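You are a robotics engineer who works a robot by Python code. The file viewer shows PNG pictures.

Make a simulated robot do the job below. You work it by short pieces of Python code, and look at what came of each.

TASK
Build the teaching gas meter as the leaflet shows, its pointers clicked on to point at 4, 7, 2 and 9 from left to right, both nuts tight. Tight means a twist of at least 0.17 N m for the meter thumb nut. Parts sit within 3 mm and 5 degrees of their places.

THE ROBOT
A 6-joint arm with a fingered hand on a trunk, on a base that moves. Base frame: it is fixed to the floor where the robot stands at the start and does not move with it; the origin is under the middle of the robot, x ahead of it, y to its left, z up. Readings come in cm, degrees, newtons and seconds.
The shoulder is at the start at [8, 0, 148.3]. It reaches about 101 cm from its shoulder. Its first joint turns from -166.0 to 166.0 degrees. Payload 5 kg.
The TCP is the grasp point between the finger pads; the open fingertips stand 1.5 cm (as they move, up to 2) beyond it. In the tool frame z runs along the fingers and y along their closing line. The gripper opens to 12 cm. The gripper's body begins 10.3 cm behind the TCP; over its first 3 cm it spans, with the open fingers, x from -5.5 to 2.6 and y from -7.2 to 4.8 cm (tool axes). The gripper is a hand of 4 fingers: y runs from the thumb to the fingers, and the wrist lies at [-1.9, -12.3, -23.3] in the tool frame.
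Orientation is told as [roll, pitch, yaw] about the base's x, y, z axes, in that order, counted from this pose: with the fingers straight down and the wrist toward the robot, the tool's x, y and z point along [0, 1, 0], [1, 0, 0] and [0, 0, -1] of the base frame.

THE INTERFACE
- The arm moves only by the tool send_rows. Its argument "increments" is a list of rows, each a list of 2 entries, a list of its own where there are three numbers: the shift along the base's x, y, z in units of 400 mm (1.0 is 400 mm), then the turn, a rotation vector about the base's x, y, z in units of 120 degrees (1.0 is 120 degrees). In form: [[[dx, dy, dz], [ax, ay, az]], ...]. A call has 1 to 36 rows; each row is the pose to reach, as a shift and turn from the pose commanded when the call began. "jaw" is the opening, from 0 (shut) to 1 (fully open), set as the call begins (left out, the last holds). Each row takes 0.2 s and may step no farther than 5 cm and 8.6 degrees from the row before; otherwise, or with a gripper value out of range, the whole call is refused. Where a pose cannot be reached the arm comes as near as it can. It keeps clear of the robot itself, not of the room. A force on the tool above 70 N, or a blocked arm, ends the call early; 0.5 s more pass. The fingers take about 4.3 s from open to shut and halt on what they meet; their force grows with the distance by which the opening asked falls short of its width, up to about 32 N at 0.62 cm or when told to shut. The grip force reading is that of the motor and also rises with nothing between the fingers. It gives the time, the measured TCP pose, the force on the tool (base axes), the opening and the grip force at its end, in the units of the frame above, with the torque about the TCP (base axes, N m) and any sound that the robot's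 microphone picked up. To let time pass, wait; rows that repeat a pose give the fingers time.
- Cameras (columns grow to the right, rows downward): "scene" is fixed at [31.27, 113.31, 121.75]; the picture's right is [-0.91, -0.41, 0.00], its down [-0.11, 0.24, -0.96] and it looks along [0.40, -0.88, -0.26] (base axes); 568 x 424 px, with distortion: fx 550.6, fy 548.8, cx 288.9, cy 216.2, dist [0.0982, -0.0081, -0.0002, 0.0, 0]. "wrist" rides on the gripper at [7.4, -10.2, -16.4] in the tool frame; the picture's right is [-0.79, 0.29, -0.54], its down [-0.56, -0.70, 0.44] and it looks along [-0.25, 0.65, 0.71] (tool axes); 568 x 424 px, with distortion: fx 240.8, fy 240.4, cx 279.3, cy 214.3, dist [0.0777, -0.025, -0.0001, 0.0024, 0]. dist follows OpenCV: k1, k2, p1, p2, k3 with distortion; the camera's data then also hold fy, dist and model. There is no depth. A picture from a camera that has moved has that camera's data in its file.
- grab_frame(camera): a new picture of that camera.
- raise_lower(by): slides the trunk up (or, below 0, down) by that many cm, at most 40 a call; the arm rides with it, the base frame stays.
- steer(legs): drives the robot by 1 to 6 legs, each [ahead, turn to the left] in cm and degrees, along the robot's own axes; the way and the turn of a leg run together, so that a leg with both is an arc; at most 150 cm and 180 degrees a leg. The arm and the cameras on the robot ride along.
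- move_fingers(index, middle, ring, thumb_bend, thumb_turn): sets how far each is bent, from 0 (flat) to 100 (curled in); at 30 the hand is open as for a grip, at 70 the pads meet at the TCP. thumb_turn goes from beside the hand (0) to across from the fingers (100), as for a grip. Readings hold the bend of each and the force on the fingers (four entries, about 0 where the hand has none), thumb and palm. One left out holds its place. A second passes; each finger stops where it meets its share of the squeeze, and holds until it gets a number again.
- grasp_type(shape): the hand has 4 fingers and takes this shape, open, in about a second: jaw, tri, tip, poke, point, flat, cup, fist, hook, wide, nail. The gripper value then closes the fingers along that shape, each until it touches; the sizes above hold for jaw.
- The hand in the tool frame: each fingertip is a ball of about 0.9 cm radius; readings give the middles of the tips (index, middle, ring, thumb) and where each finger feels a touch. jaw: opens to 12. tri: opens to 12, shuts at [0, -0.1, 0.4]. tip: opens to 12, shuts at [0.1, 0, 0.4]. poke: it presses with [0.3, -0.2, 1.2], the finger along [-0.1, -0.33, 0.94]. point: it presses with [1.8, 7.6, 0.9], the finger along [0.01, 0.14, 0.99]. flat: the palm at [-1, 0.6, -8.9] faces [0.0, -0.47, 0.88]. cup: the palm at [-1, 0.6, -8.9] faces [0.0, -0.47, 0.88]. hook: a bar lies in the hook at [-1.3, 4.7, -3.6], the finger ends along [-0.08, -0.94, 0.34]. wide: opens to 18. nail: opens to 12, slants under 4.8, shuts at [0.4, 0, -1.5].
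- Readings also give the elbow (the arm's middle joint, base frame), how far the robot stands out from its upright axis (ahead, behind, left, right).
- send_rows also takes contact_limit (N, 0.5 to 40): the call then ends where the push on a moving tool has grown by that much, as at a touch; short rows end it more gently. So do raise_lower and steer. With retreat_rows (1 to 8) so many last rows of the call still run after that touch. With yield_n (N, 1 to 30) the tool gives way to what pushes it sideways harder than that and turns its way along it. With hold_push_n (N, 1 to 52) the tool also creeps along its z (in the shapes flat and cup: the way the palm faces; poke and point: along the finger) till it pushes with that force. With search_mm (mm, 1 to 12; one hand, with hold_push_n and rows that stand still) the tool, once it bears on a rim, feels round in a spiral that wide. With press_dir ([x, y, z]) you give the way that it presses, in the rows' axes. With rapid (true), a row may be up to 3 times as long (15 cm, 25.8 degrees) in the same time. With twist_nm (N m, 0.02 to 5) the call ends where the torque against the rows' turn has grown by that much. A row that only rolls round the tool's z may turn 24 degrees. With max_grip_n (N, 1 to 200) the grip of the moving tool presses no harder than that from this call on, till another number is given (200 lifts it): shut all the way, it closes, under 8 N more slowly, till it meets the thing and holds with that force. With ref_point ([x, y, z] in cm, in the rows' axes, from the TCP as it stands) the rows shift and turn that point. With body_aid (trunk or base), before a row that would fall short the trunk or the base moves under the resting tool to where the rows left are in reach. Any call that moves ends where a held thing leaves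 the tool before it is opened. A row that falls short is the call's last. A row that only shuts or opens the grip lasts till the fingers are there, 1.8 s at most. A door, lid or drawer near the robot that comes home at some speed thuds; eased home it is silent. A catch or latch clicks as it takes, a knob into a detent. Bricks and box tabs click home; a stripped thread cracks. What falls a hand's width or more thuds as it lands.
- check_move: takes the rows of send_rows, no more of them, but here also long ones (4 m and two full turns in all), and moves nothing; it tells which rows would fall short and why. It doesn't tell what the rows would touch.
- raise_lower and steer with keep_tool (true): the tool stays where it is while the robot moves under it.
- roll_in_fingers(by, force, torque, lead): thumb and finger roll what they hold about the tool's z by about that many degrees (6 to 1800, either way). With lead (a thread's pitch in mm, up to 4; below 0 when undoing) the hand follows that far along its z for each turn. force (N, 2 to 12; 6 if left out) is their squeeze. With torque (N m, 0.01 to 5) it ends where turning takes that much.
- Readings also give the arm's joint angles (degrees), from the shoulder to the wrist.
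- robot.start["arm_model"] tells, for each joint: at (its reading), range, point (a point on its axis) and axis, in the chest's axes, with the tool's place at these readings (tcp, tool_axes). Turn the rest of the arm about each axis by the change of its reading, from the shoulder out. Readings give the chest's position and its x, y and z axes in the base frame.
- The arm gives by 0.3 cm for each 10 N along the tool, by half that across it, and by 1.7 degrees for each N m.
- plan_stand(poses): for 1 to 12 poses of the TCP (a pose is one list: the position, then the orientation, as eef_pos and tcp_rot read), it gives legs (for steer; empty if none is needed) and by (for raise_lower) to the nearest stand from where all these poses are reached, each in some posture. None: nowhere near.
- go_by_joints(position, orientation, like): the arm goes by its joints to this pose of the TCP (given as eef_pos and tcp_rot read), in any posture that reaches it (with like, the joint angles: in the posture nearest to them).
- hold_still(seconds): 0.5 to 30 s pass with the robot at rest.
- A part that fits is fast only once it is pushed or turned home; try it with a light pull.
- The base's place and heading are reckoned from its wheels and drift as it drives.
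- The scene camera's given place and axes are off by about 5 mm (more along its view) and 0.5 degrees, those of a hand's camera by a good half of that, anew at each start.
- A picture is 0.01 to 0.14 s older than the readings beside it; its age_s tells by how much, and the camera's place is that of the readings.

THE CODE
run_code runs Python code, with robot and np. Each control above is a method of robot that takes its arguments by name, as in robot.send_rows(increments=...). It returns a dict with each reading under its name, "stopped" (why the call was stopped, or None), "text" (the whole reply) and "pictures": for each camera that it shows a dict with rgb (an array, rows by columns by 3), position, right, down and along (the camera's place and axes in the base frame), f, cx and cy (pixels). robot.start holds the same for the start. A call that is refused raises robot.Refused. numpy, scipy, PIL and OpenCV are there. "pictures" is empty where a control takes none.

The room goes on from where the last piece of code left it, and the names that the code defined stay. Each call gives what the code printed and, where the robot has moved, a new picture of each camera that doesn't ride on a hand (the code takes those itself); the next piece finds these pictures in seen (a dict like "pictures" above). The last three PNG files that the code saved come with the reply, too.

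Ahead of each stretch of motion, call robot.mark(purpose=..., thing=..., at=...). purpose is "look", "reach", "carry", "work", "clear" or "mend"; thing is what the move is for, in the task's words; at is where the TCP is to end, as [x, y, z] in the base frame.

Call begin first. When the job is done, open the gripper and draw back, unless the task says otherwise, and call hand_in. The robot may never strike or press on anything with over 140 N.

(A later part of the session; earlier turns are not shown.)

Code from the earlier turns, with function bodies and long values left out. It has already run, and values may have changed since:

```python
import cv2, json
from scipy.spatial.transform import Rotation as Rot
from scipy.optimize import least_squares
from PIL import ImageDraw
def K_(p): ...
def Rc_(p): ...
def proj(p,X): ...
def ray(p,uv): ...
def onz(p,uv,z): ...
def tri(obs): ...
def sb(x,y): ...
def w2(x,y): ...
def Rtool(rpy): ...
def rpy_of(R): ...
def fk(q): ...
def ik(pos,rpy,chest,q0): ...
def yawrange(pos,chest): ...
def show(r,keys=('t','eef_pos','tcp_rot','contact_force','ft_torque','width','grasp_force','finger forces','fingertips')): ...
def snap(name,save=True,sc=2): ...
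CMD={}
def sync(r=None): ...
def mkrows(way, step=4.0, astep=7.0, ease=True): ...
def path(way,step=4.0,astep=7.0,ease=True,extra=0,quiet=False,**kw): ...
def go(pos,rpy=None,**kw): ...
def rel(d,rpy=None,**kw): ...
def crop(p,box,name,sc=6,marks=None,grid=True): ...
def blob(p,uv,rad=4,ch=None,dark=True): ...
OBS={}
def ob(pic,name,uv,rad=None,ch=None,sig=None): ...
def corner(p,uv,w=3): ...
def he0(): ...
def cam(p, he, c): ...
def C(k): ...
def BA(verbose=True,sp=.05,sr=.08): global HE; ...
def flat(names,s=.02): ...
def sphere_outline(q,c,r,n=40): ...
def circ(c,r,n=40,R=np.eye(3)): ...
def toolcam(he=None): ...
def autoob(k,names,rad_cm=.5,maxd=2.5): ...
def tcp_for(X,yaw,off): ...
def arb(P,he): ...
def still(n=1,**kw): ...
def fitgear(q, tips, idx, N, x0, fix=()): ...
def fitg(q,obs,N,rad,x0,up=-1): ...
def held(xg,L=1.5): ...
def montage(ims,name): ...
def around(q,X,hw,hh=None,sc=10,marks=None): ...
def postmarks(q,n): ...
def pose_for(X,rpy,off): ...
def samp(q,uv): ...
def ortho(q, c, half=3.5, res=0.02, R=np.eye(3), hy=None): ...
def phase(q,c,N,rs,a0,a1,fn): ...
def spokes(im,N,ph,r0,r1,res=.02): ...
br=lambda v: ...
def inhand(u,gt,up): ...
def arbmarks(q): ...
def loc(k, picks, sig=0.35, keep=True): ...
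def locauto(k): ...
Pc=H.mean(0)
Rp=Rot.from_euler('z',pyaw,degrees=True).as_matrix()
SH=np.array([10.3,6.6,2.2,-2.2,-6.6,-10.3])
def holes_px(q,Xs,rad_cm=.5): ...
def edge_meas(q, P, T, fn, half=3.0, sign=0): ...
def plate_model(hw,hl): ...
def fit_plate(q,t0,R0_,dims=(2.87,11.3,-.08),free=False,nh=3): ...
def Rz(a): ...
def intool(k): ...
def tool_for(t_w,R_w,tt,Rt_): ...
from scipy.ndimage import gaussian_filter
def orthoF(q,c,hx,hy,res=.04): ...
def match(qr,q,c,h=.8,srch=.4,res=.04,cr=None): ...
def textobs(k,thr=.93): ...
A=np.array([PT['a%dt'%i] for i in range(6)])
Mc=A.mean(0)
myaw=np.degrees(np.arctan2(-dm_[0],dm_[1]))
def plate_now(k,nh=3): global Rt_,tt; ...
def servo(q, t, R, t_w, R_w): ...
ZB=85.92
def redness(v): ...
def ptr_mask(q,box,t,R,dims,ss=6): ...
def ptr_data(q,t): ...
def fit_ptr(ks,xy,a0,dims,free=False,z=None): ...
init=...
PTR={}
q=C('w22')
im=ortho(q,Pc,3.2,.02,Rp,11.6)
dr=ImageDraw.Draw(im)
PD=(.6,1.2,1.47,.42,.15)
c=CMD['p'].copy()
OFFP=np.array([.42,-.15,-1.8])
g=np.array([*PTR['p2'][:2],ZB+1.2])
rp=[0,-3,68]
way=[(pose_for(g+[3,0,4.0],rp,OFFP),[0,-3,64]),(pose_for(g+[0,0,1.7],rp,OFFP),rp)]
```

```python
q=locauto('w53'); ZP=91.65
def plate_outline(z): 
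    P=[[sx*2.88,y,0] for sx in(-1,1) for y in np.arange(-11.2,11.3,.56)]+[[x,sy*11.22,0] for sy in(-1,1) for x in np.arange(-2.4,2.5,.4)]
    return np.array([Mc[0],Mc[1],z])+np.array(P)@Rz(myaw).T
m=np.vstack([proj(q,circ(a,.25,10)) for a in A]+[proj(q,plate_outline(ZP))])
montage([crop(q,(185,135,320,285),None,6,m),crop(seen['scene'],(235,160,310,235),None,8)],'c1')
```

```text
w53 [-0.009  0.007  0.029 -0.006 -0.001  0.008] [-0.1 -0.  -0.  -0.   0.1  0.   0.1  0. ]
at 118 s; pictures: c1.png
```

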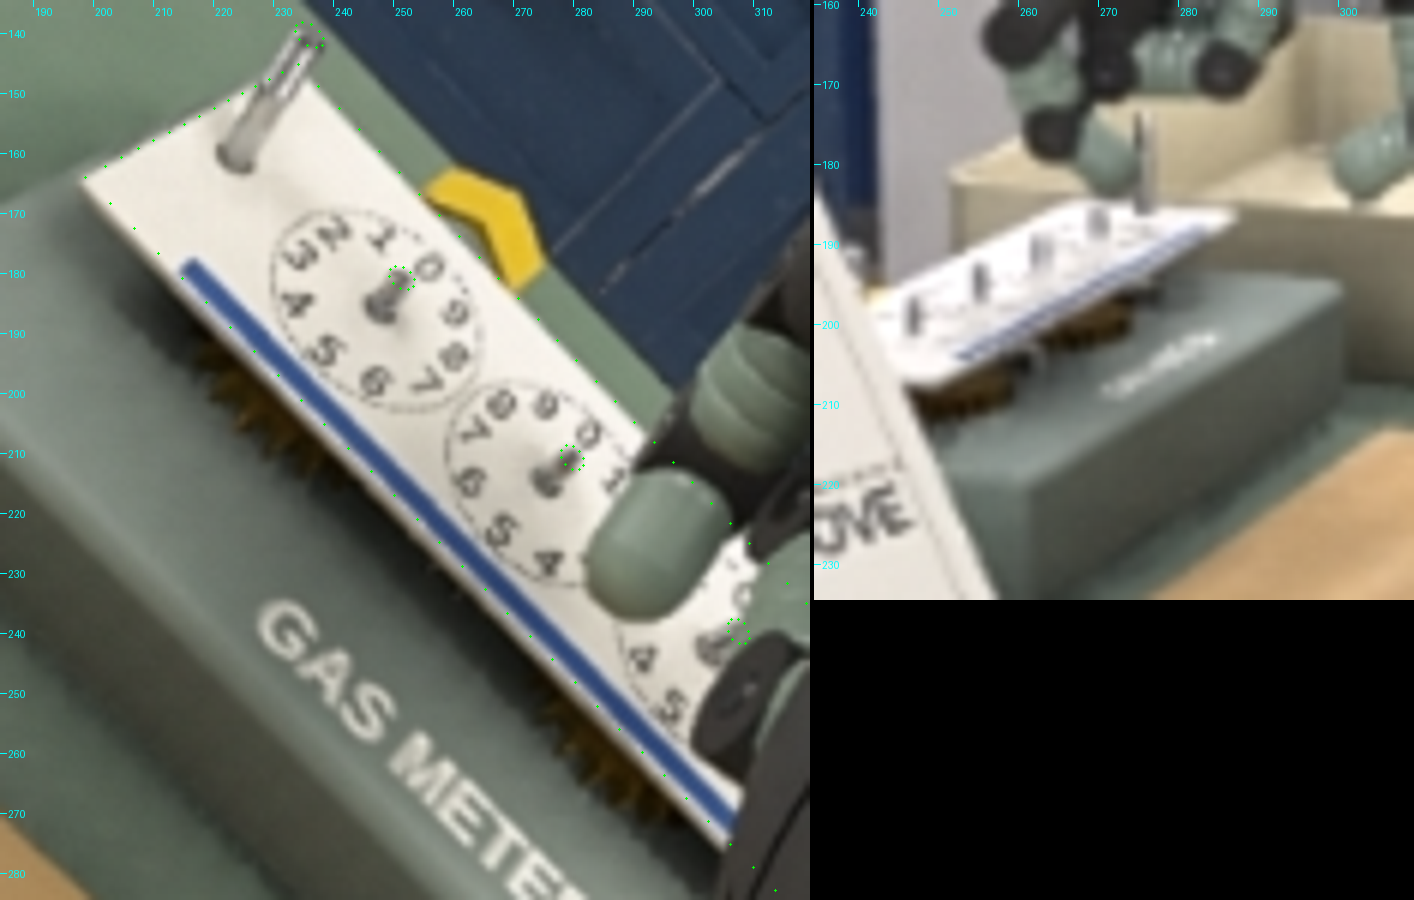

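```python
robot.mark(purpose='reach',thing='pointer',at=list(pose_for(g,rp,OFFP)))
r=path(way,step=3.3,jaw=2.1/12)
p=snap('w54'); autoob('w54',['n1','n2'])
for k in list(OBS):
    if k[1] in('n1','n2'): OBS[k]=(OBS[k][0],.35)
```

```text
stopped: None | t=120.7 eef_pos=[60.72, -4.22, 87.14] tcp_rot=[0.0, -2.9, 68.0] contact_force=[0.7, -0.7, 0.5] ft_torque=[0.03, 0.02, 0.01] width=2.08 grasp_force=0.0 finger forces=[0.0, 0.0, 0.1, 0.1, 0.0, 0.0] fingertips=[[0.49, 2.02, -1.41], [-1.17, -0.37, -5.48], [-3.32, -0.7, -6.43], [0.24, -2.1, -1.65]]
   > joints allow a turn about the tool's z of: [160.0, -10.0]
w54 n1 [0.73 0.37] | w54 n2 [0.19 0.31] |
at 121 s; pictures: scene, w54.png
```

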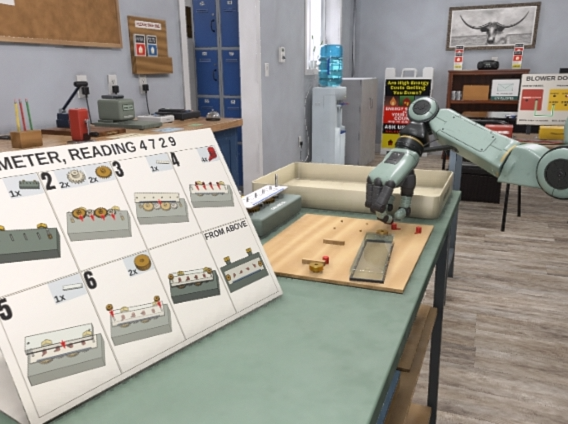

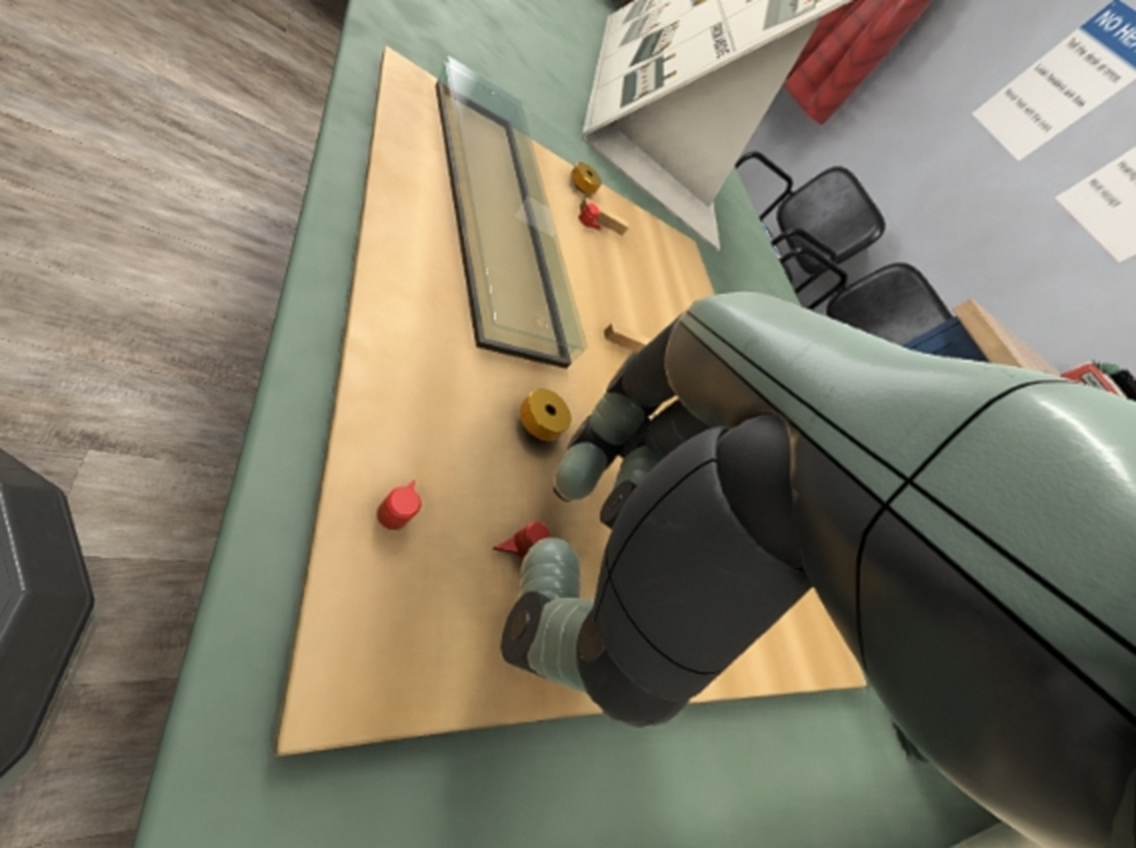

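```python
from scipy.ndimage import binary_dilation
def ptr_data2(q,t,R=np.eye(3)):
    u=proj(q,np.vstack([circ(t,2.0,R=R),circ(t+R@[0,0,1.5],1.,R=R)])); box=(max(0,int(u[:,0].min())),max(0,int(u[:,1].min())),min(568,int(u[:,0].max())),min(424,int(u[:,1].max())))
    im=q['rgb'][box[1]:box[3],box[0]:box[2]].astype(float); v=redness(im)
    occ=binary_dilation(im[...,1]>im[...,0]+1,iterations=1)
    lo=np.percentile(v[~occ],35); hi=np.percentile(v[v>lo+.2],35)
    return box,np.clip((v-lo)/(hi-lo),0,1),~occ
def fit_ptr2(q,t,R,mode='xya',prior=None):
    box,v,w=ptr_data2(q,t,R); idx=['xyzrpa'.index(c) for c in mode]
    def pose(x):
        y=np.zeros(6); y[idx]=x; Rn=R@Rot.from_rotvec(y[3:]*.6).as_matrix(); top=t+R@[0,0,1.0]+R@y[:3]
        return top-Rn@[0,0,1.0],Rn
    pr=np.array([(prior or {}).get(c,.3) for c in mode])
    f=lambda x:np.r_[((ptr_mask(q,box,*pose(x),PD)-v)*w).ravel(),pr*x]
    x=np.zeros(len(idx))
    for it in range(14):
        r0=f(x); J=np.array([(f(x+.02*e)-f(x-.02*e))/.04 for e in np.eye(len(x))]).T
        x=x-np.clip(np.linalg.solve(J.T@J+np.eye(len(x)),J.T@r0),-.2,.2)
    return pose(x)+((r0**2).sum(),)
def ptr_marks(q,t,R):
    P=np.vstack([circ([0,0,0],.6,16),circ([0,0,1.2],.55,16),[[1.47,0,.1],[1.1,0,.1],[.8,0,.1]]]); return proj(q,t+P@R.T)
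def eul(R): return Rot.from_matrix(R).as_euler('ZYX',degrees=True)[::-1]
q=locauto('w54'); t,R,cs=fit_ptr2(q,np.array([*PTR['p2'][:2],ZB]),Rz(PTR['p2'][2])); print(t,eul(R),cs)
e=t+[0,0,1.2]-(q['tp']+q['tR']@OFFP); print(e)
c=CMD['p'].copy()
r=path([(c+[e[0],e[1],-.4],None),(c+[e[0],e[1],e[2]-.2],None)],step=.2,ease=False,contact_limit=2.5)
p=snap('w55',save=False); autoob('w55',['n1','n2']); q=locauto('w55')
t,R,cs=fit_ptr2(q,t,R); print(t,eul(R),cs,q['tR'].T@(t+[0,0,1.1]-q['tp']))
crop(q,(245,230,305,290),'c1',9,ptr_marks(q,t,R));
```

```text
w54 [-0.071  0.025 -0.012  0.032 -0.007 -0.024] [-0.1 -0.   0.1 -0. ]
[60.1   -4.372 85.92 ] [   0.       0.    -163.767] 26.366536314853743
[-0.034 -0.016 -1.862]
stopped: stopped in row 11: the force on the tool changed by as much as was asked; the commanded pose now lies on the row's line, as far along as the tool got | t=123.5 eef_pos=[60.65, -4.45, 85.34] tcp_rot=[0.2, -2.8, 68.0] contact_force=[1.2, 0.2, 0.1] ft_torque=[-0.03, -0.01, -0.02] width=2.07 grasp_force=0.0 finger forces=[0.0, 0.1, 0.0, 0.0, 0.7, 0.0] fingertips=[[0.49, 2.02, -1.41], [-1.17, -0.37, -5.48], [-3.32, -0.7, -6.43], [0.33, -1.92, -1.75]]
   > touch: [-, -, -, [0.22, -2.06, -0.66]]
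   > joints allow a turn about the tool's z of: [160.0, -20.0]
   > stopped in row 11: the force on the tool changed by as much as was asked; the commanded pose now lies on the row's line, as far along as the tool got
w55 n1 [0.95 1.54] | w55 n2 [0.48 0.82] | 
w55 [-0.101  0.119  0.016 -0.006 -0.004 -0.009] [-0.1 -0.1  0.   0. ]
[60.166 -4.293 85.92 ] [   0.       0.    -159.952] 14.82838695011763 [ 0.419  0.028 -1.702]
at 123 s; pictures: scene, c1.png
```

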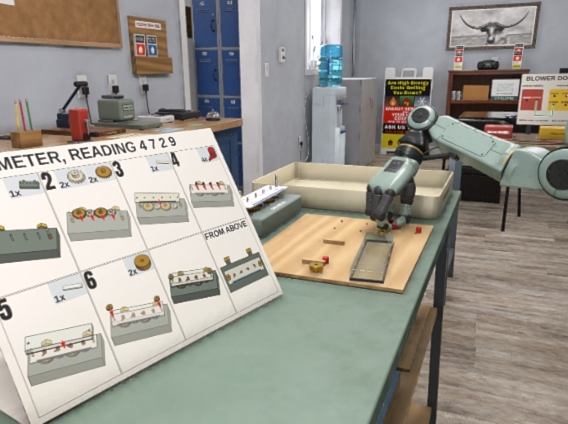

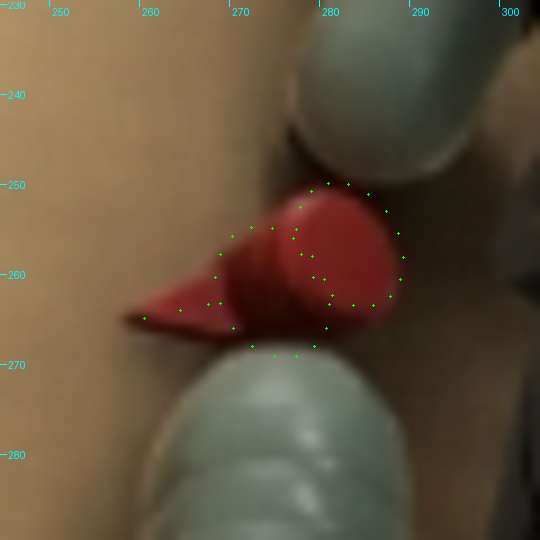

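```python
r=still(3,jaw=0,max_grip_n=12)
p=snap('w56',save=False); autoob('w56',['n1','n2']); q=locauto('w56')
robot.mark(purpose='carry',thing='pointer',at=[91.8,6.0,91.1])
r=rel([0,0,3],step=.8,ease=False)
p=snap('w57',save=False)
for k in list(OBS):
    if k[1] in('n1','n2'): OBS[k]=(OBS[k][0],.35)
def bright(q,g=.6):
    q=dict(q); q['rgb']=(255*(q['rgb']/255.)**g).astype(np.uint8); return q
montage([crop(bright(q),(252,238,298,280),None,14),crop(bright(p,.75),(252,238,298,280),None,14)],'c1')
```

```text
stopped: None | t=125.4 eef_pos=[60.66, -4.44, 85.33] tcp_rot=[0.2, -2.8, 68.0] contact_force=[-0.4, 0.6, 0.2] ft_torque=[0.02, 0.02, 0.01] width=0.56 grasp_force=12.4 finger forces=[9.7, 0.1, 0.1, 0.1, 9.5, 0.1] fingertips=[[0.47, 0.99, -1.54], [-1.15, -0.48, -6.71], [-3.31, -0.69, -7.43], [0.3, -1.57, -1.68]]
   > mean force: [-0.05, -0.07, 1.02]
   > touch: [[0.45, 0.4, -1.52], -, -, [0.39, -0.8, -1.62]]
   > joints allow a turn about the tool's z of: [160.0, -20.0]
w56 n1 [0.99 1.5 ] | w56 n2 [0.58 0.87] | 
w56 [-0.105  0.114  0.016 -0.008 -0.004  0.009] [-0.1 -0.1  0.   0. ]
stopped: None | t=126.6 eef_pos=[60.57, -4.36, 88.33] tcp_rot=[0.1, -2.8, 68.0] contact_force=[-0.4, 0.5, 0.0] ft_torque=[0.01, -0.04, -0.01] width=0.56 grasp_force=12.0 finger forces=[9.5, 0.0, 0.0, 0.0, 9.4, 0.0] fingertips=[[0.47, 0.99, -1.54], [-1.1, -0.35, -6.95], [-3.27, -0.53, -7.77], [0.3, -1.57, -1.68]]
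   > touch: [[0.55, 0.4, -1.54], -, -, [0.37, -0.81, -1.65]]
   > joints allow a turn about the tool's z of: [150.0, -10.0]
at 127 s; pictures: scene, c1.png
```

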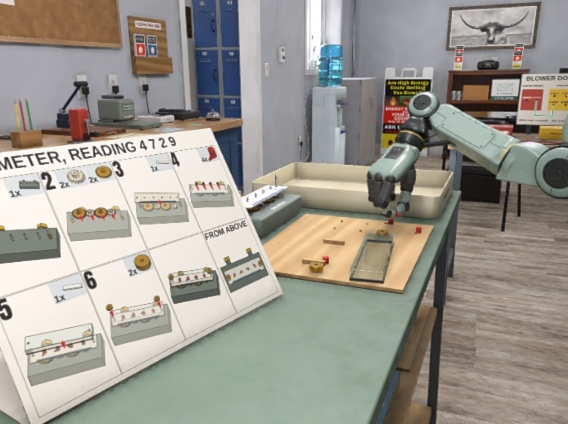

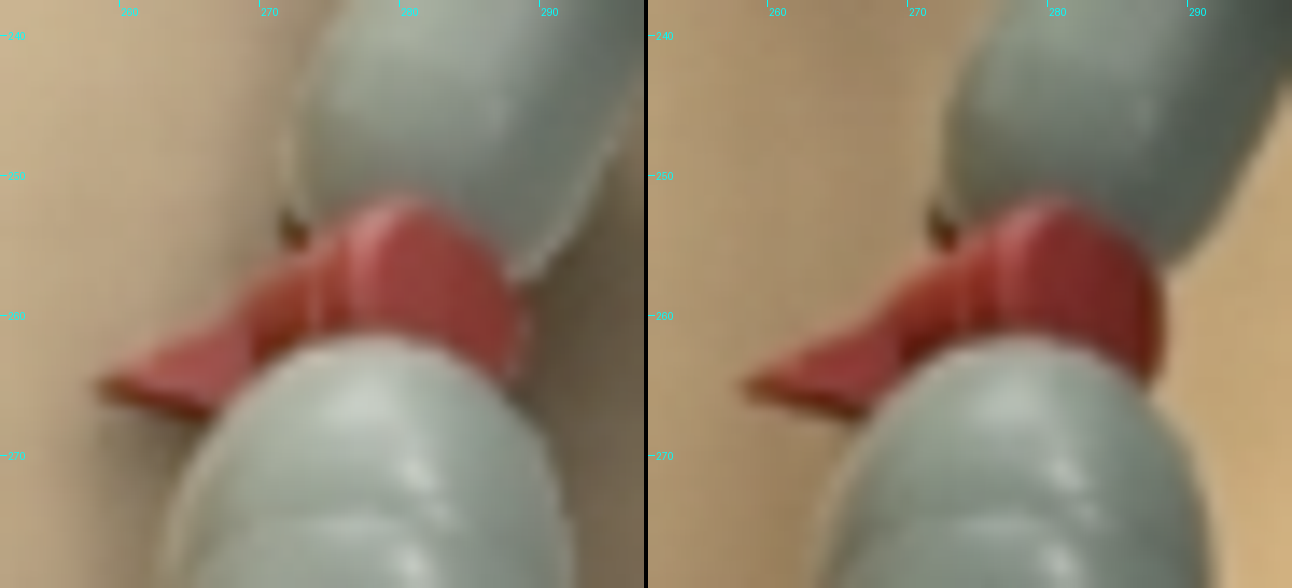

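```python
from scipy.spatial import ConvexHull
def ptr_parts(dm):
    r_,h,L,w,th=dm
    return [np.vstack([circ([0,0,0],r_,48),circ([0,0,h-.05],r_,48),circ([0,0,h],r_-.05,48)]),np.array([[x,y,z] for z in(0,th) for x,y in((.3,w),(.3,-w),(L,.01),(L,-.01))])]
def hulls(q,parts,t,R): 
    out=[]
    for P in parts:
        u=proj(q,t+P@R.T); h=ConvexHull(u); out.append((u[h.vertices],h.equations))
    return out
def sdist(h,m): return (m@h[1][:,:2].T+h[1][:,2]).max(1)
def sil_meas(q,H,half,occ=None):
    out=[]
    for i,h in enumerate(H):
        V=np.vstack([h[0],h[0][:1]]); s=np.r_[0,np.cumsum(np.linalg.norm(np.diff(V,axis=0),axis=1))]; ss=np.arange(0,s[-1],.7)
        u=np.c_[np.interp(ss,s,V[:,0]),np.interp(ss,s,V[:,1])]; n=h[1][(u@h[1][:,:2].T+h[1][:,2]).argmax(1),:2]
        ok=sdist(h,u-2.2*n)<-.05
        for j,h2 in enumerate(H):
            if j!=i: ok&=sdist(h2,u)>1.0
        if occ is not None: ok&=~occ(u)
        u,n=u[ok],n[ok]
        if len(u)==0: out.append(u); continue
        a=np.arange(-half,half+.01,.1); V=samp(q,u[:,None]+n[:,None]*a[None,:,None])
        G=np.gradient(V[...,1]-.35*V[...,0],axis=1); k=G.argmax(1)
        W=np.clip(G-.6*G.max(1)[:,None],0,None)*(np.abs(a[None]-a[k][:,None])<1.3)
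        off=(W*a).sum(1)/(W.sum(1)+1e-9); out.append((u+n*off[:,None])[G.max(1)>.25])
    return out
def sil_fit(qs,posef,x,prior,occ=None,halves=(3,2.2,1.6,1.6)):
    x0=x.copy()
    for hf in halves:
        M=[sil_meas(q,hulls(q,*posef(x,i)),hf,occ) for i,q in enumerate(qs)]
        def f(x): return np.concatenate([sdist(h,m)/.25 for i,q in enumerate(qs) for h,m in zip(hulls(q,*posef(x,i)),M[i]) if len(m)]+[(x-x0)/prior])
        s=least_squares(f,x,loss='cauchy',x_scale=np.minimum(prior,1),max_nfev=30); x=s.x
    return x,np.sqrt(np.diag(np.linalg.pinv(s.jac.T@s.jac))),np.median(np.abs(s.fun))*.25,M
cases=[('w31','p1'),('w31','p2'),('w2','p3'),('w2','p2'),('w37','p4'),('w6','p4'),('w54','p3'),('w15','p4'),('w2','p1')]
x0=np.r_[.6,1.2,1.6,.4,.15,np.concatenate([PTR[n][:3] for k,n in cases])]
x,sd,er,M=sil_fit([C(k) for k,n in cases],lambda x,i:(ptr_parts(x[:5]),np.array([*x[5+3*i:7+3*i],ZB]),Rz(x[7+3*i])),x0,np.r_[[.3]*5,[.3,.3,20]*len(cases)])
print(x[:5],sd[:5],er); print(x[5:].reshape(-1,3)); PD=tuple(x[:5])
def thumbocc(u): return (u[:,1]>259.0+((u[:,0]-278)/14.5)**2*9)&(u[:,0]>264)&(u[:,0]<293)
def fit_ptr3(q,t,R,prior,occ=thumbocc):
    def pf(x,i=0):
        Rn=R@Rot.from_rotvec(np.radians(x[3:])).as_matrix(); return ptr_parts(PD),t+R@([0,0,1.05]+x[:3])-Rn@[0,0,1.05],Rn
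    x,sd,er,M=sil_fit([q],pf,np.zeros(6),np.array(prior,float),occ); print('  fit',x,'sd',sd,'err',round(er,2))
    return pf(x)[1],pf(x)[2],np.vstack(M[0])
def hull_marks(q,t,R):
    out=[]
    for h in hulls(q,ptr_parts(PD),t,R):
        V=np.vstack([h[0],h[0][:1]]); s=np.r_[0,np.cumsum(np.linalg.norm(np.diff(V,axis=0),axis=1))]; ss=np.arange(0,s[-1],1.5); out.append(np.c_[np.interp(ss,s,V[:,0]),np.interp(ss,s,V[:,1])])
    return np.vstack(out)
q=C('w56'); t,R,M=fit_ptr3(q,np.array([60.05,-4.5,ZB]),Rz(-165),[.3,.3,.05,.01,.01,20]); print(t,eul(R))
tt,Rt_=q['tR'].T@(t-q['tp']),q['tR'].T@R; print(tt)
tc=intool('w57'); tt,Rt_,M=fit_ptr3(tc,tt,Rt_,[.1,.1,.03,2,2,10]); print(tt,eul(C('w57')['tR']@Rt_))
montage([crop(bright(q),(252,243,298,275),None,12,hull_marks(q,t,R)),crop(bright(tc,.75),(252,243,298,275),None,12,hull_marks(tc,tt,Rt_))],'c1')
```

```text
[0.591 1.223 1.624 0.418 0.173] [0.001 0.011 0.015 0.005 0.027] 0.103853060954048
[[  61.798   -8.371   10.058]
 [  60.085   -4.401 -164.726]
 [  54.572   -4.028   68.412]
 [  60.083   -4.394 -164.802]
 [  66.183   22.473    0.92 ]
 [  66.175   22.496    1.477]
 [  54.563   -4.036   68.178]
 [  66.144   22.361    3.121]
 [  61.824   -8.357   11.126]]
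  fit [-0.438 -0.111 -0.529 -0.    -0.    -3.326] sd [0.099 0.042 0.12  0.01  0.01  0.726] err 0.15
[60.444 -4.279 85.391] [  -0.      -0.    -168.326]
[ 0.172  0.062 -0.081]
  fit [-0.009  0.037  0.007 -5.34  -0.24   2.421] sd [0.028 0.018 0.031 1.296 1.92  0.711] err 0.14
[ 0.204  0.115 -0.09 ] [  -5.337   -0.163 -165.841]
at 127 s; pictures: c1.png
```

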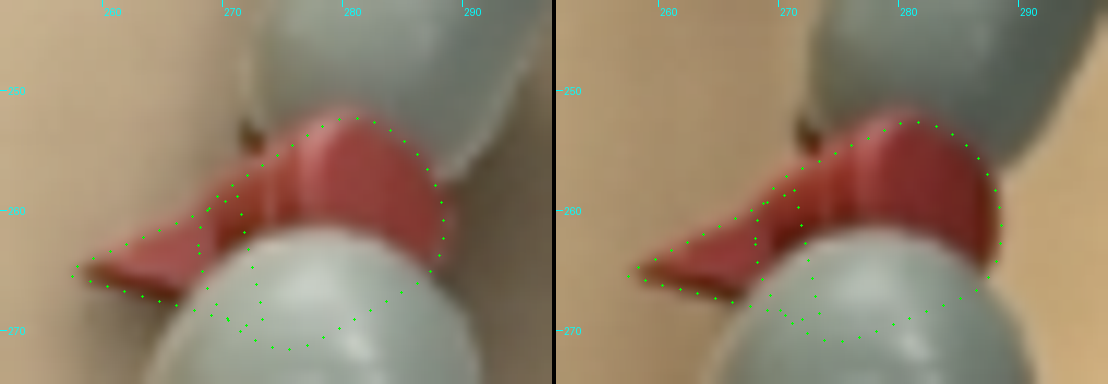

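```python
def sil_fit(qs,posef,x,prior,occ=None,halves=(3,2.2,1.6,1.6)):
    x0=x.copy(); rob=lambda r:np.sign(r)*np.sqrt(np.log1p((r/.4)**2))*.6
    for hf in halves:
        M=[sil_meas(q,hulls(q,*posef(x,i)),hf,occ) for i,q in enumerate(qs)]
        def f(x): return np.concatenate([rob(sdist(h,m)) for i,q in enumerate(qs) for h,m in zip(hulls(q,*posef(x,i)),M[i]) if len(m)]+[(x-x0)/prior])
        s=least_squares(f,x,x_scale=np.minimum(prior,1),max_nfev=30); x=s.x
    return x,np.sqrt(np.diag(np.linalg.pinv(s.jac.T@s.jac))),np.median(np.abs(s.fun))/.6*.4,M
q=C('w56'); t,R,M=fit_ptr3(q,np.array([60.05,-4.5,ZB]),Rz(-165),[.3,.3,.01,.01,.01,20]); print(t,eul(R))
tt,Rt_=q['tR'].T@(t-q['tp']),q['tR'].T@R; print(tt)
tc=intool('w57'); tt2,Rt2,M=fit_ptr3(tc,tt,Rt_,[.1,.1,.01,1,1,10]); print(tt2,eul(C('w57')['tR']@Rt2))
montage([crop(bright(q),(252,243,298,275),None,12,hull_marks(q,t,R)),crop(bright(tc,.75),(252,243,298,275),None,12,hull_marks(tc,tt2,Rt2))],'c1')
```

```text
fit [-0.006  0.071 -0.001 -0.    -0.    -5.025] sd [0.022 0.016 0.01  0.01  0.01  1.147] err 0.22
[60.075 -4.567 85.919] [  -0.      -0.    -170.025]
[ 0.406 -0.317 -0.628]
  fit [-0.009  0.    -0.    -0.405 -0.168  0.243] sd [0.022 0.017 0.01  0.962 0.991 1.166] err 0.16
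[ 0.406 -0.308 -0.627] [  -0.397   -0.203 -169.726]
at 127 s; pictures: c1.png
```

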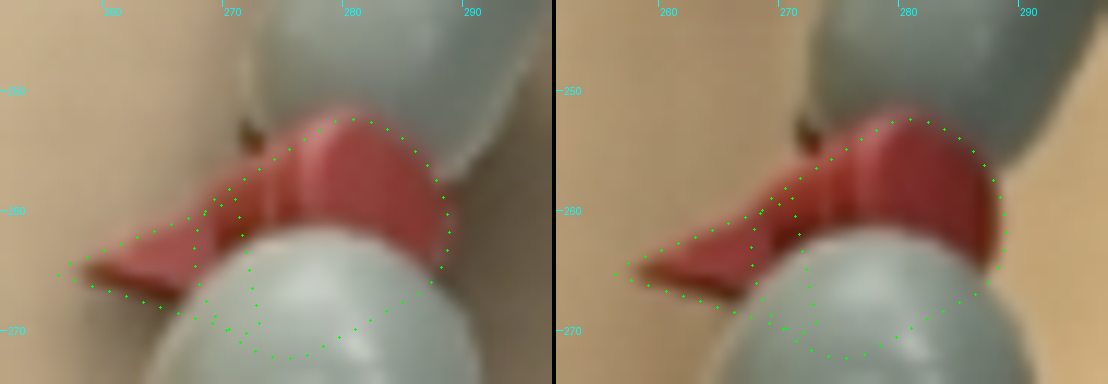

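```python
tt=np.array([.41,-.29,-.63]); Rt_=Rt_@Rz(2)
TG={1:144,2:108,3:72,4:36}
tg,rp=tool_for(A[1]+[0,0,.5],Rz(myaw+TG[1]),tt,Rt_); print(tg,rp)
r=path([([66,-2.5,92.3],[0,-3,60]),([82,4,94],rp),(tg+[-1.2,0,1.2],rp),(tg,rp)],step=3)
p=snap('w58',save=False); textobs('w58'); q=locauto('w58')
tc=intool('w58'); tt2,Rt2,M=fit_ptr3(tc,tt,Rt_,[.1,.1,.01,1,1,10]); print(tt2,eul(q['tR']@Rt2)-[0,0,myaw],q['tp']+q['tR']@tt2-A[1])
m=np.vstack([proj(q,circ(a,.22,10)) for a in A]+[proj(q,plate_outline(91.58)),hull_marks(tc,tt2,Rt2)])
crop(q,(205,190,305,305),'c1',9,m);
```

```text
[91.883  6.069 92.43 ] [-0.001 -2.745 22.807]
stopped: None | t=129.7 eef_pos=[91.87, 6.31, 92.34] tcp_rot=[0.2, -2.6, 23.2] contact_force=[0.0, 0.2, 0.1] ft_torque=[-0.03, -0.01, -0.01] width=0.61 grasp_force=12.4 finger forces=[10.8, 0.0, 0.1, 0.1, 10.7, 0.0] fingertips=[[0.47, 0.99, -1.54], [-1.1, -0.35, -6.95], [-3.27, -0.53, -7.77], [0.3, -1.57, -1.68]]
   > touch: [[0.43, 0.38, -1.54], -, -, [0.35, -0.72, -1.63]]
   > joints allow a turn about the tool's z of: [100.0, -40.0]
w58 [('T0', [-0.5, -0.4], 0.99), ('T1', [-0.6, -0.3], 0.97)]
w58 [ 0.025  0.011  0.013 -0.004 -0.001  0.008] [-0.1  0.   0.1 -0. ]
  fit [ 0.018 -0.001 -0.001 -0.279 -0.11  -0.708] sd [0.02  0.015 0.01  0.94  0.987 1.154] err 0.15
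[ 0.43  -0.296 -0.63 ] [ -0.186  -0.361 143.568] [-0.019  0.226  0.426]
at 130 s; pictures: scene, c1.png
```

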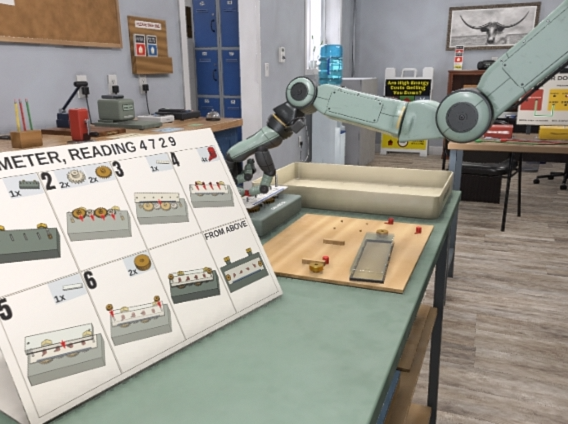

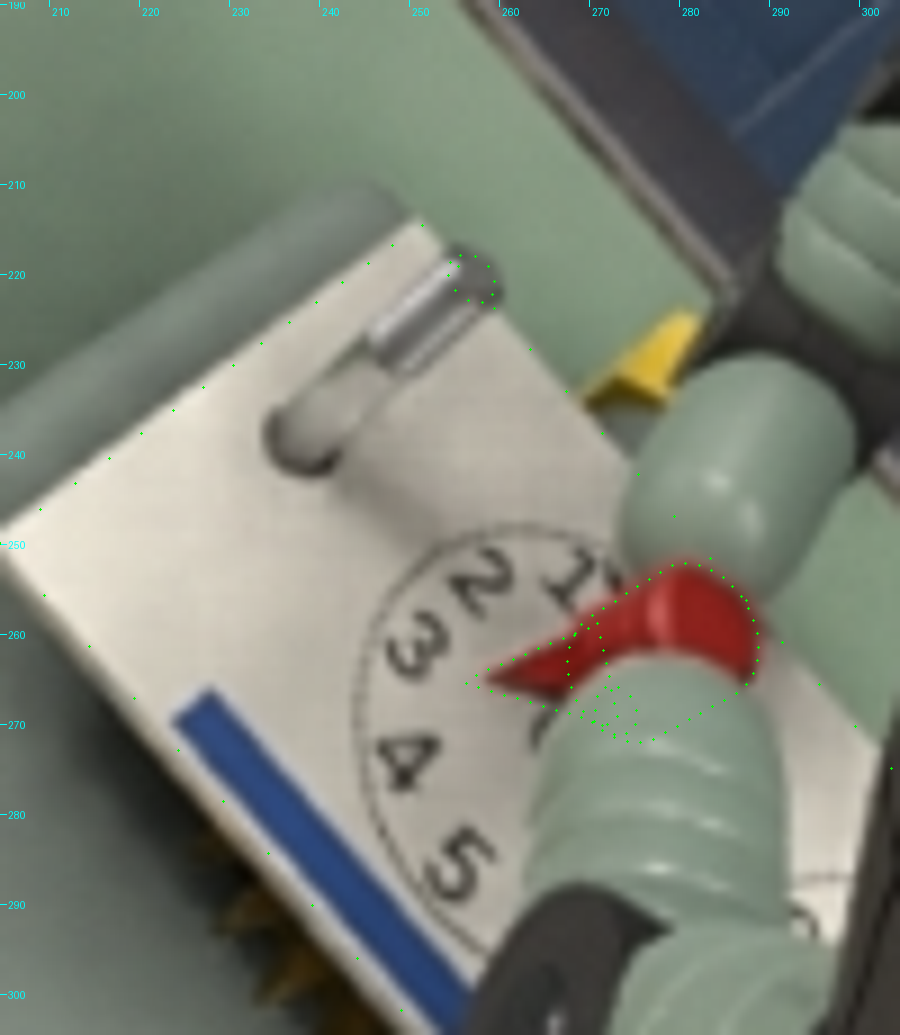

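```python
tt=np.array([.42,-.28,-.63]); Rt_=Rt_@Rz(-.3)
def ptr_now(k,i,refit=True):
    textobs(k); q=locauto(k)
    t=q['tp']+q['tR']@tt; R=q['tR']@Rt_; print('off',t-A[i],'ang',eul(R)-[0,0,myaw+TG[i]])
    if refit:
        t2,R2,M=fit_ptr3(intool(k),tt,Rt_,[.1,.1,.02,2,2,10]); print('refit off',q['tp']+q['tR']@t2-A[i],eul(q['tR']@R2)-[0,0,myaw+TG[i]])
    return q,t,R
e=A[1]-(q['tp']+q['tR']@tt)
r=rel([e[0],e[1],e[2]+.15],ease=False)
p=snap('w59',save=False); q,t,R=ptr_now('w59',1,False)
```

```text
stopped: None | t=130.2 eef_pos=[91.85, 5.98, 92.04] tcp_rot=[0.2, -2.6, 23.2] contact_force=[0.0, 0.3, -0.4] ft_torque=[-0.02, 0.0, -0.02] width=0.61 grasp_force=12.5 finger forces=[10.7, 0.0, 0.2, 0.0, 10.5, 0.0] fingertips=[[0.47, 0.99, -1.54], [-1.1, -0.35, -6.95], [-3.27, -0.53, -7.77], [0.3, -1.57, -1.68]]
   > touch: [[0.44, 0.32, -1.52], -, -, [0.39, -0.84, -1.56]]
   > joints allow a turn about the tool's z of: [100.0, -40.0]
w59 [('T0', [-0.1, 0.5], 0.98), ('T1', [-0.1, 0.4], 0.98), ('T2', [-0.2, 0.3], 0.96)]
w59 [ 0.016  0.077  0.057 -0.011  0.005 -0.029] [-0.  -0.1 -0.1 -0.1  0.1  0.2]
off [-0.03  -0.029  0.14 ] ang [ 0.05  -0.129  0.075]
at 130 s; pictures: scene
```

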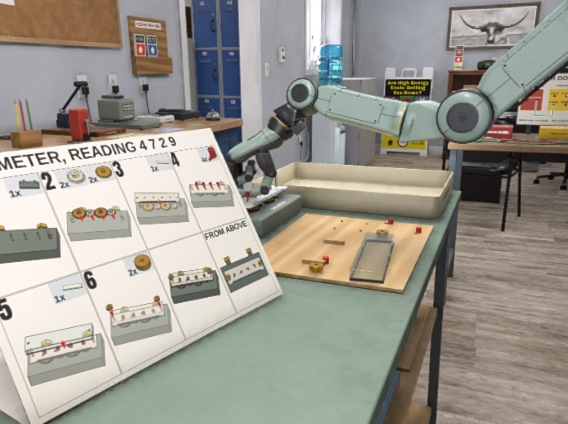

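```python
robot.mark(purpose='work',thing='pointer',at=list(CMD['p']-[0,0,1.1]))
r=rel([.02,.02,-1.1],step=.12,ease=False,contact_limit=3)
p=snap('w60',save=False); q,t,R=ptr_now('w60',1)
crop(q,(235,230,305,295),'c1',9,hull_marks(q,t,R));
```

```text
stopped: None | t=132.5 eef_pos=[91.97, 5.89, 91.11] tcp_rot=[0.2, -2.6, 23.2] contact_force=[-0.3, -0.2, 2.0] ft_torque=[-0.01, 0.01, -0.04] width=0.67 grasp_force=11.9 finger forces=[10.8, 0.0, 0.0, 0.1, 10.9, 0.0] fingertips=[[0.47, 0.99, -1.54], [-1.1, -0.35, -6.95], [-3.27, -0.53, -7.77], [0.34, -1.46, -1.8]]
   > touch: [[0.44, 0.47, -1.52], -, -, [0.4, -0.88, -1.67]]
   > joints allow a turn about the tool's z of: [90.0, -40.0]
w60 [('T0', [1.3, 0.8], 0.99), ('T1', [1.2, 0.9], 0.97)]
w60 [-0.001  0.14  -0.049  0.006 -0.006 -0.008] [-0.1  0.   0.  -0. ]
off [ 0.044 -0.038 -0.871] ang [ 0.11  -0.091 -0.003]
  fit [-0.059  0.008  0.    -0.331  0.009 -1.005] sd [0.027 0.017 0.02  1.596 1.913 1.375] err 0.17
refit off [ 0.093 -0.072 -0.871] [-0.22  -0.083 -1.008]
at 133 s; pictures: scene, c1.png
```

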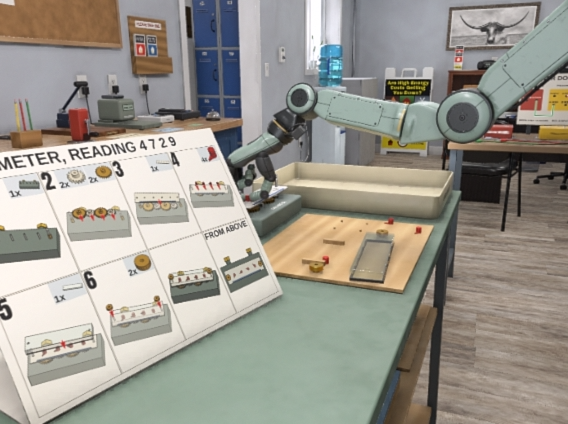

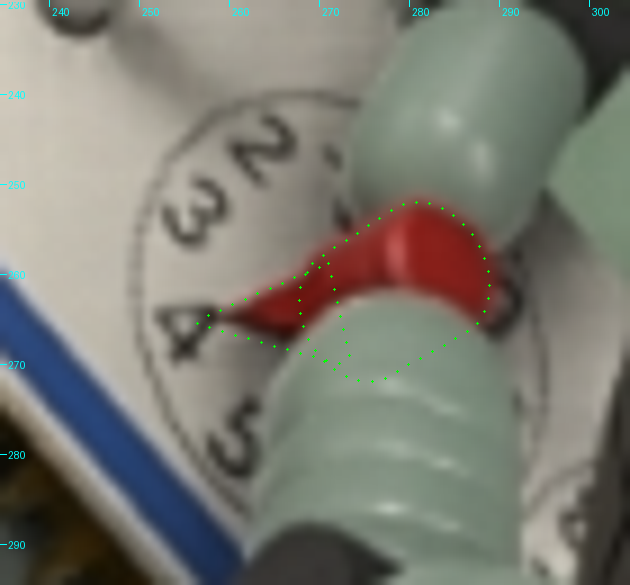

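```python
r=rel([-.03,0,-.6],step=.08,ease=False,contact_limit=10)
p=snap('w61',save=False); q,t,R=ptr_now('w61',1)
crop(q,(235,230,305,295),'c1',7,hull_marks(q,t,R));
```

```text
stopped: None | t=134.3 eef_pos=[91.92, 5.97, 90.92] tcp_rot=[0.2, -3.0, 23.2] contact_force=[1.1, 0.8, 8.6] ft_torque=[0.03, 0.11, -0.02] width=0.74 grasp_force=11.6 finger forces=[15.0, 0.1, 0.0, 0.1, 15.3, 0.0] fingertips=[[0.52, 1.02, -1.59], [-1.1, -0.35, -6.95], [-3.27, -0.53, -7.77], [0.34, -1.46, -1.8]]
   > touch: [[0.49, 0.43, -1.38], -, -, [0.31, -1.04, -1.47]]
   > joints allow a turn about the tool's z of: [90.0, -40.0]
w61 [('T0', [-0.8, -0.2], 0.99), ('T1', [-0.9, -0.3], 0.97)]
w61 [ 0.029  0.012  0.036 -0.007  0.003 -0.002] [-0.1 -0.1  0.1  0.1]
off [ 0.04  -0.048 -0.995] ang [-0.114  0.07   0.087]
  fit [-0.122 -0.032  0.003 -0.651  0.169 -0.935] sd [0.026 0.017 0.02  1.645 1.916 1.395] err 0.13
refit off [ 0.169 -0.079 -0.992] [-0.767  0.232 -0.849]
at 134 s; pictures: scene, c1.png
```

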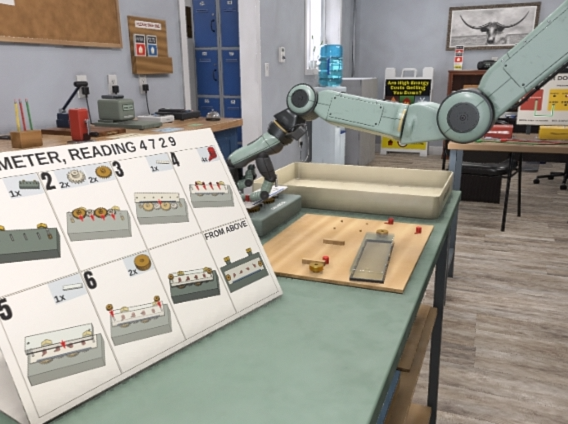

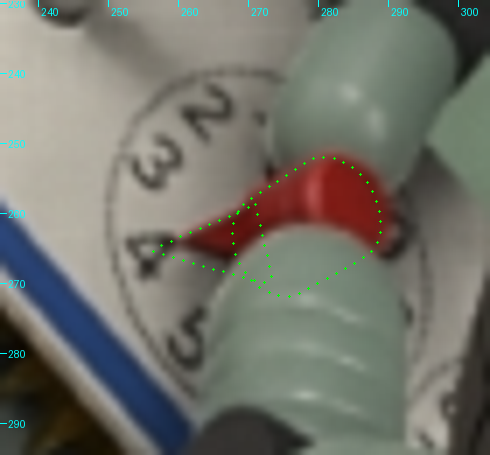

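```python
print(r['text'])
r=rel([0,0,1.0],step=.2,ease=False,extra=2)
p=snap('w62',save=False); q,t,R=ptr_now('w62',1)
crop(q,(235,230,305,295),'c1',7,hull_marks(q,t,R));
```

```text
t: 134.3
eef_pos: [91.92, 5.97, 90.92]
tcp_rot: [0.2, -3.0, 23.2]
contact_force: [1.1, 0.8, 8.6]
ft_torque: [0.03, 0.11, -0.02]
width: 0.74
grasp_force: 11.6
shape: nail
bend: [75.0, 100.0, 100.0, 48.0, 100.0]
finger forces: [15.0, 0.1, 0.0, 0.1, 15.3, 0.0]
fingertips: [[0.52, 1.02, -1.59], [-1.1, -0.35, -6.95], [-3.27, -0.53, -7.77], [0.34, -1.46, -1.8]]
touch: [[0.49, 0.43, -1.38], -, -, [0.31, -1.04, -1.47]]
joint angles: [1.0, 38.3, 0.0, 61.2, 17.2, -63.3, -26.9]
elbow: [46.33, -0.63, 111.7]
joints allow a turn about the tool's z of: [90.0, -40.0]
trunk travel left (down, up): [-69.2, 14.8]
robot x, y, heading: [10.02, 0.34, -0.2]
stands out: [87.7, 29.6, 33.8, 33.8]
chest position: [9.88, -0.08, 141.31]
chest axes: [[1.0, -0.0008, 0.0008], [0.0008, 1.0, 0.0], [-0.0008, 0.0, 1.0]]
stopped: None | t=136.0 eef_pos=[91.94, 6.06, 91.4] tcp_rot=[0.1, -2.8, 23.3] contact_force=[-0.3, 0.1, -1.1] ft_torque=[-0.02, -0.01, -0.03] width=0.66 grasp_force=12.2 finger forces=[11.6, 0.0, 0.1, 0.1, 9.7, 0.1] fingertips=[[0.54, 0.95, -1.52], [-1.1, -0.35, -6.95], [-3.27, -0.53, -7.77], [0.27, -1.66, -1.72]]
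   > mean force: [0.09, -0.03, 0.64]
   > touch: [[0.41, 0.42, -1.44], -, -, [0.37, -0.86, -1.68]]
   > joints allow a turn about the tool's z of: [90.0, -40.0]
w62 [('T0', [-1.3, -1.0], 0.99), ('T1', [-1.4, -1.1], 0.98), ('T2', [-1.6, -1.3], 0.95)]
w62 [ 0.004 -0.037  0.092 -0.023  0.01  -0.01 ] [-0.  -0.1 -0.  -0.1  0.1  0.2]
off [-0.024 -0.031 -0.516] ang [ 0.047 -0.095  0.022]
  fit [-0.116 -0.005  0.003 -1.202 -0.158 -1.694] sd [0.027 0.018 0.02  1.577 1.907 1.297] err 0.16
refit off [ 0.086 -0.071 -0.513] [-1.149 -0.269 -1.671]
at 136 s; pictures: scene, c1.png
```

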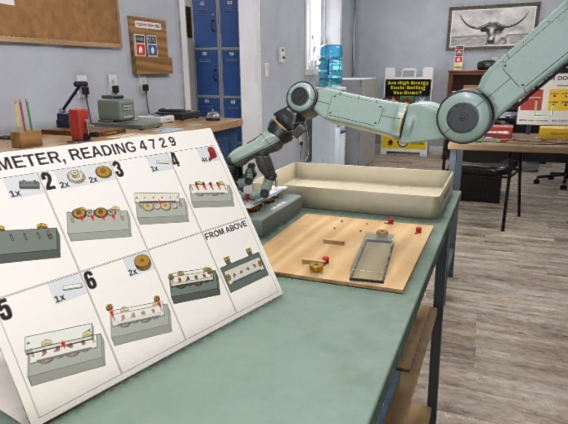

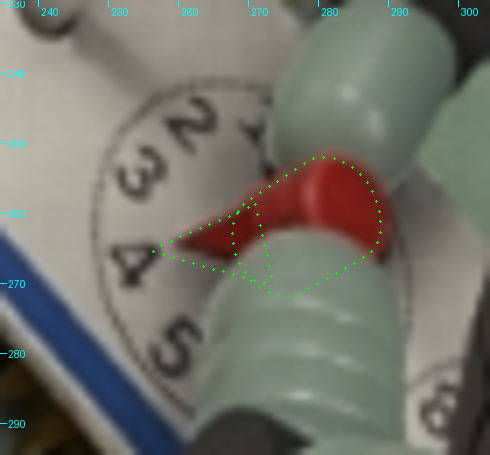

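```python
r=rel([0,.03,-.42],step=.2,ease=False)
r=still(1,jaw=1.7/12)
p=snap('w63',save=False); textobs('w63'); q=locauto('w63')
noocc=lambda u:(u[:,1]>263.5+((u[:,0]-276)/14.5)**2*9)&(u[:,0]>262)&(u[:,0]<291)
t,R,M=fit_ptr3(q,np.array([A[1][0],A[1][1],91.7]),Rz(myaw+144),[.03,.03,.2,.5,.5,10],noocc); print(t,eul(R)-[0,0,myaw])
montage([crop(q,(235,230,305,295),None,7,hull_marks(q,t,R)),spokes(ortho(q,t+[0,0,.12],2.4,.011,Rz(myaw)),1,144,1.6,2.3,.011)],'c1')
```

```text
stopped: None | t=137.0 eef_pos=[91.83, 5.95, 91.02] tcp_rot=[0.2, -2.8, 23.3] contact_force=[0.0, 0.4, 1.8] ft_torque=[0.02, 0.03, -0.03] width=0.66 grasp_force=11.8 finger forces=[10.9, 0.0, 0.1, 0.0, 10.1, 0.0] fingertips=[[0.54, 0.95, -1.52], [-1.1, -0.35, -6.95], [-3.27, -0.53, -7.77], [0.27, -1.66, -1.72]]
   > touch: [[0.38, 0.44, -1.49], -, -, [0.29, -0.82, -1.66]]
   > joints allow a turn about the tool's z of: [90.0, -40.0]
stopped: None | t=138.5 eef_pos=[91.78, 5.95, 91.01] tcp_rot=[0.2, -2.8, 23.3] contact_force=[-0.6, -0.2, 1.5] ft_torque=[0.02, -0.03, 0.01] width=2.03 grasp_force=12.2 finger forces=[0.3, 0.0, 0.0, 0.0, 0.9, 0.0] fingertips=[[0.42, 1.63, -1.56], [-1.11, -0.38, -5.71], [-3.3, -0.87, -6.77], [0.35, -2.09, -1.71]]
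   > mean force: [0.09, 0.25, 1.56]
   > touch: [-, -, -, [0.32, -2.12, -0.72]]
   > joints allow a turn about the tool's z of: [90.0, -40.0]
w63 [('T0', [0.1, 1.2], 0.98), ('T1', [0.0, 1.2], 0.97), ('T2', [0.0, 1.1], 0.96)]
w63 [ 0.032  0.12   0.055 -0.017  0.004 -0.022] [-0.1 -0.1 -0.  -0.1  0.1  0.1]
  fit [-0.025  0.022  0.17   0.051  0.063 -1.891] sd [0.027 0.016 0.038 0.489 0.497 0.994] err 0.23
[91.438  6.29  91.87 ] [  0.05    0.064 142.109]
at 138 s; pictures: scene, c1.png
```

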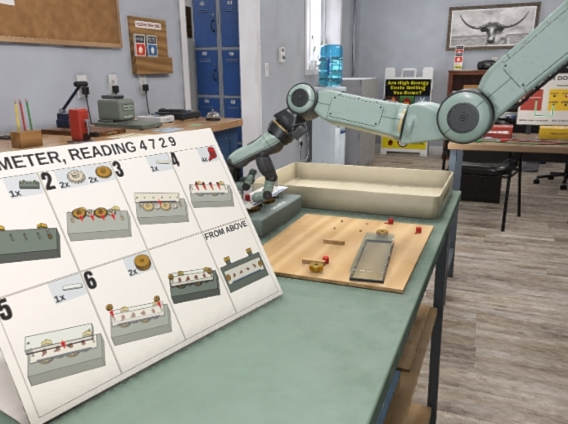

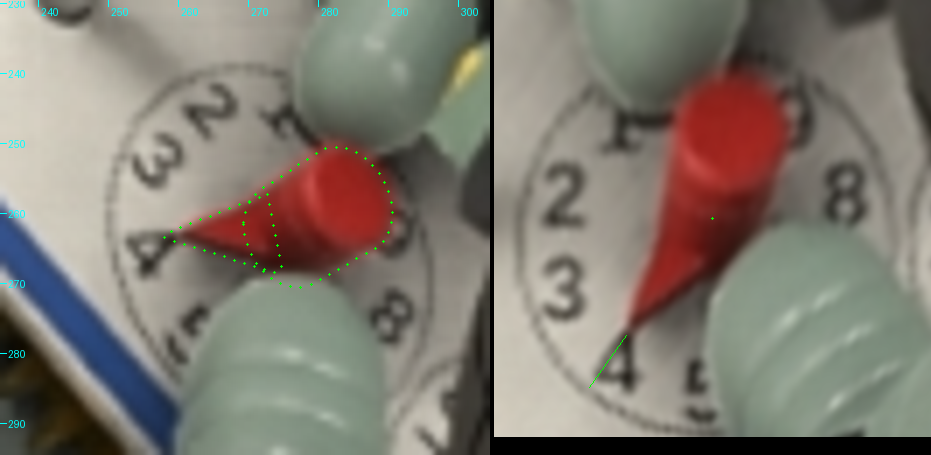

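```python
THB=np.array([.33,-1.85,-.68])
e=np.array([A[1][0],A[1][1],93.35])-(q['tp']+q['tR']@THB); print(e)
c=CMD['p'].copy()
r=path([(c+[0,0,1.0],None),(c+[e[0]*.3,e[1]*.3,e[2]+.1],None),(c+e,None)],step=.8,ease=False)
r=rel([0,0,-1.3],step=.12,ease=False,contact_limit=14)
p=snap('w64',save=False); textobs('w64'); q=locauto('w64'); print(q['tp']+q['tR']@THB)
crop(q,(230,235,305,310),'c1',7,hull_marks(q,t,R));
```

```text
[1.46  0.745 1.689]
stopped: stopped in row 2: the held thing left the tool; the commanded pose is now the measured one | t=139.0 eef_pos=[91.77, 5.96, 91.69] tcp_rot=[0.1, -2.8, 23.3] contact_force=[0.7, -0.1, -0.2] ft_torque=[-0.02, 0.03, -0.01] width=1.63 grasp_force=0.1 finger forces=[0.0, 0.1, 0.1, 0.0, 0.0, 0.0] fingertips=[[0.37, 1.96, -1.37], [-1.11, -0.38, -5.71], [-3.32, -0.94, -6.59], [0.29, -1.92, -1.6]]
   > joints allow a turn about the tool's z of: [100.0, -40.0]
   > stopped in row 2: the held thing left the tool; the commanded pose is now the measured one
stopped: None | t=141.6 eef_pos=[91.89, 6.08, 91.0] tcp_rot=[0.3, -2.8, 23.2] contact_force=[-0.6, 0.2, 10.5] ft_torque=[0.06, 0.06, 0.02] width=1.92 grasp_force=0.0 finger forces=[3.0, 0.0, 0.0, 0.0, 6.4, 0.1] fingertips=[[0.41, 1.8, -1.5], [-1.04, -0.33, -5.55], [-3.26, -0.85, -6.45], [0.32, -1.85, -1.71]]
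   > touch: [[1.0, 1.23, -0.55], -, -, [0.24, -1.84, -0.68]]
   > joints allow a turn about the tool's z of: [90.0, -40.0]
w64 [('T0', [-0.6, -1.6], 0.97), ('T1', [-0.9, -1.8], 0.96), ('T2', [-0.9, -2.2], 0.94)]
w64 [-0.059 -0.022  0.097 -0.021  0.013 -0.042] [-0.1 -0.1  0.  -0.1  0.1  0.2]
[89.985  5.602 91.662]
at 142 s; pictures: scene, c1.png
```

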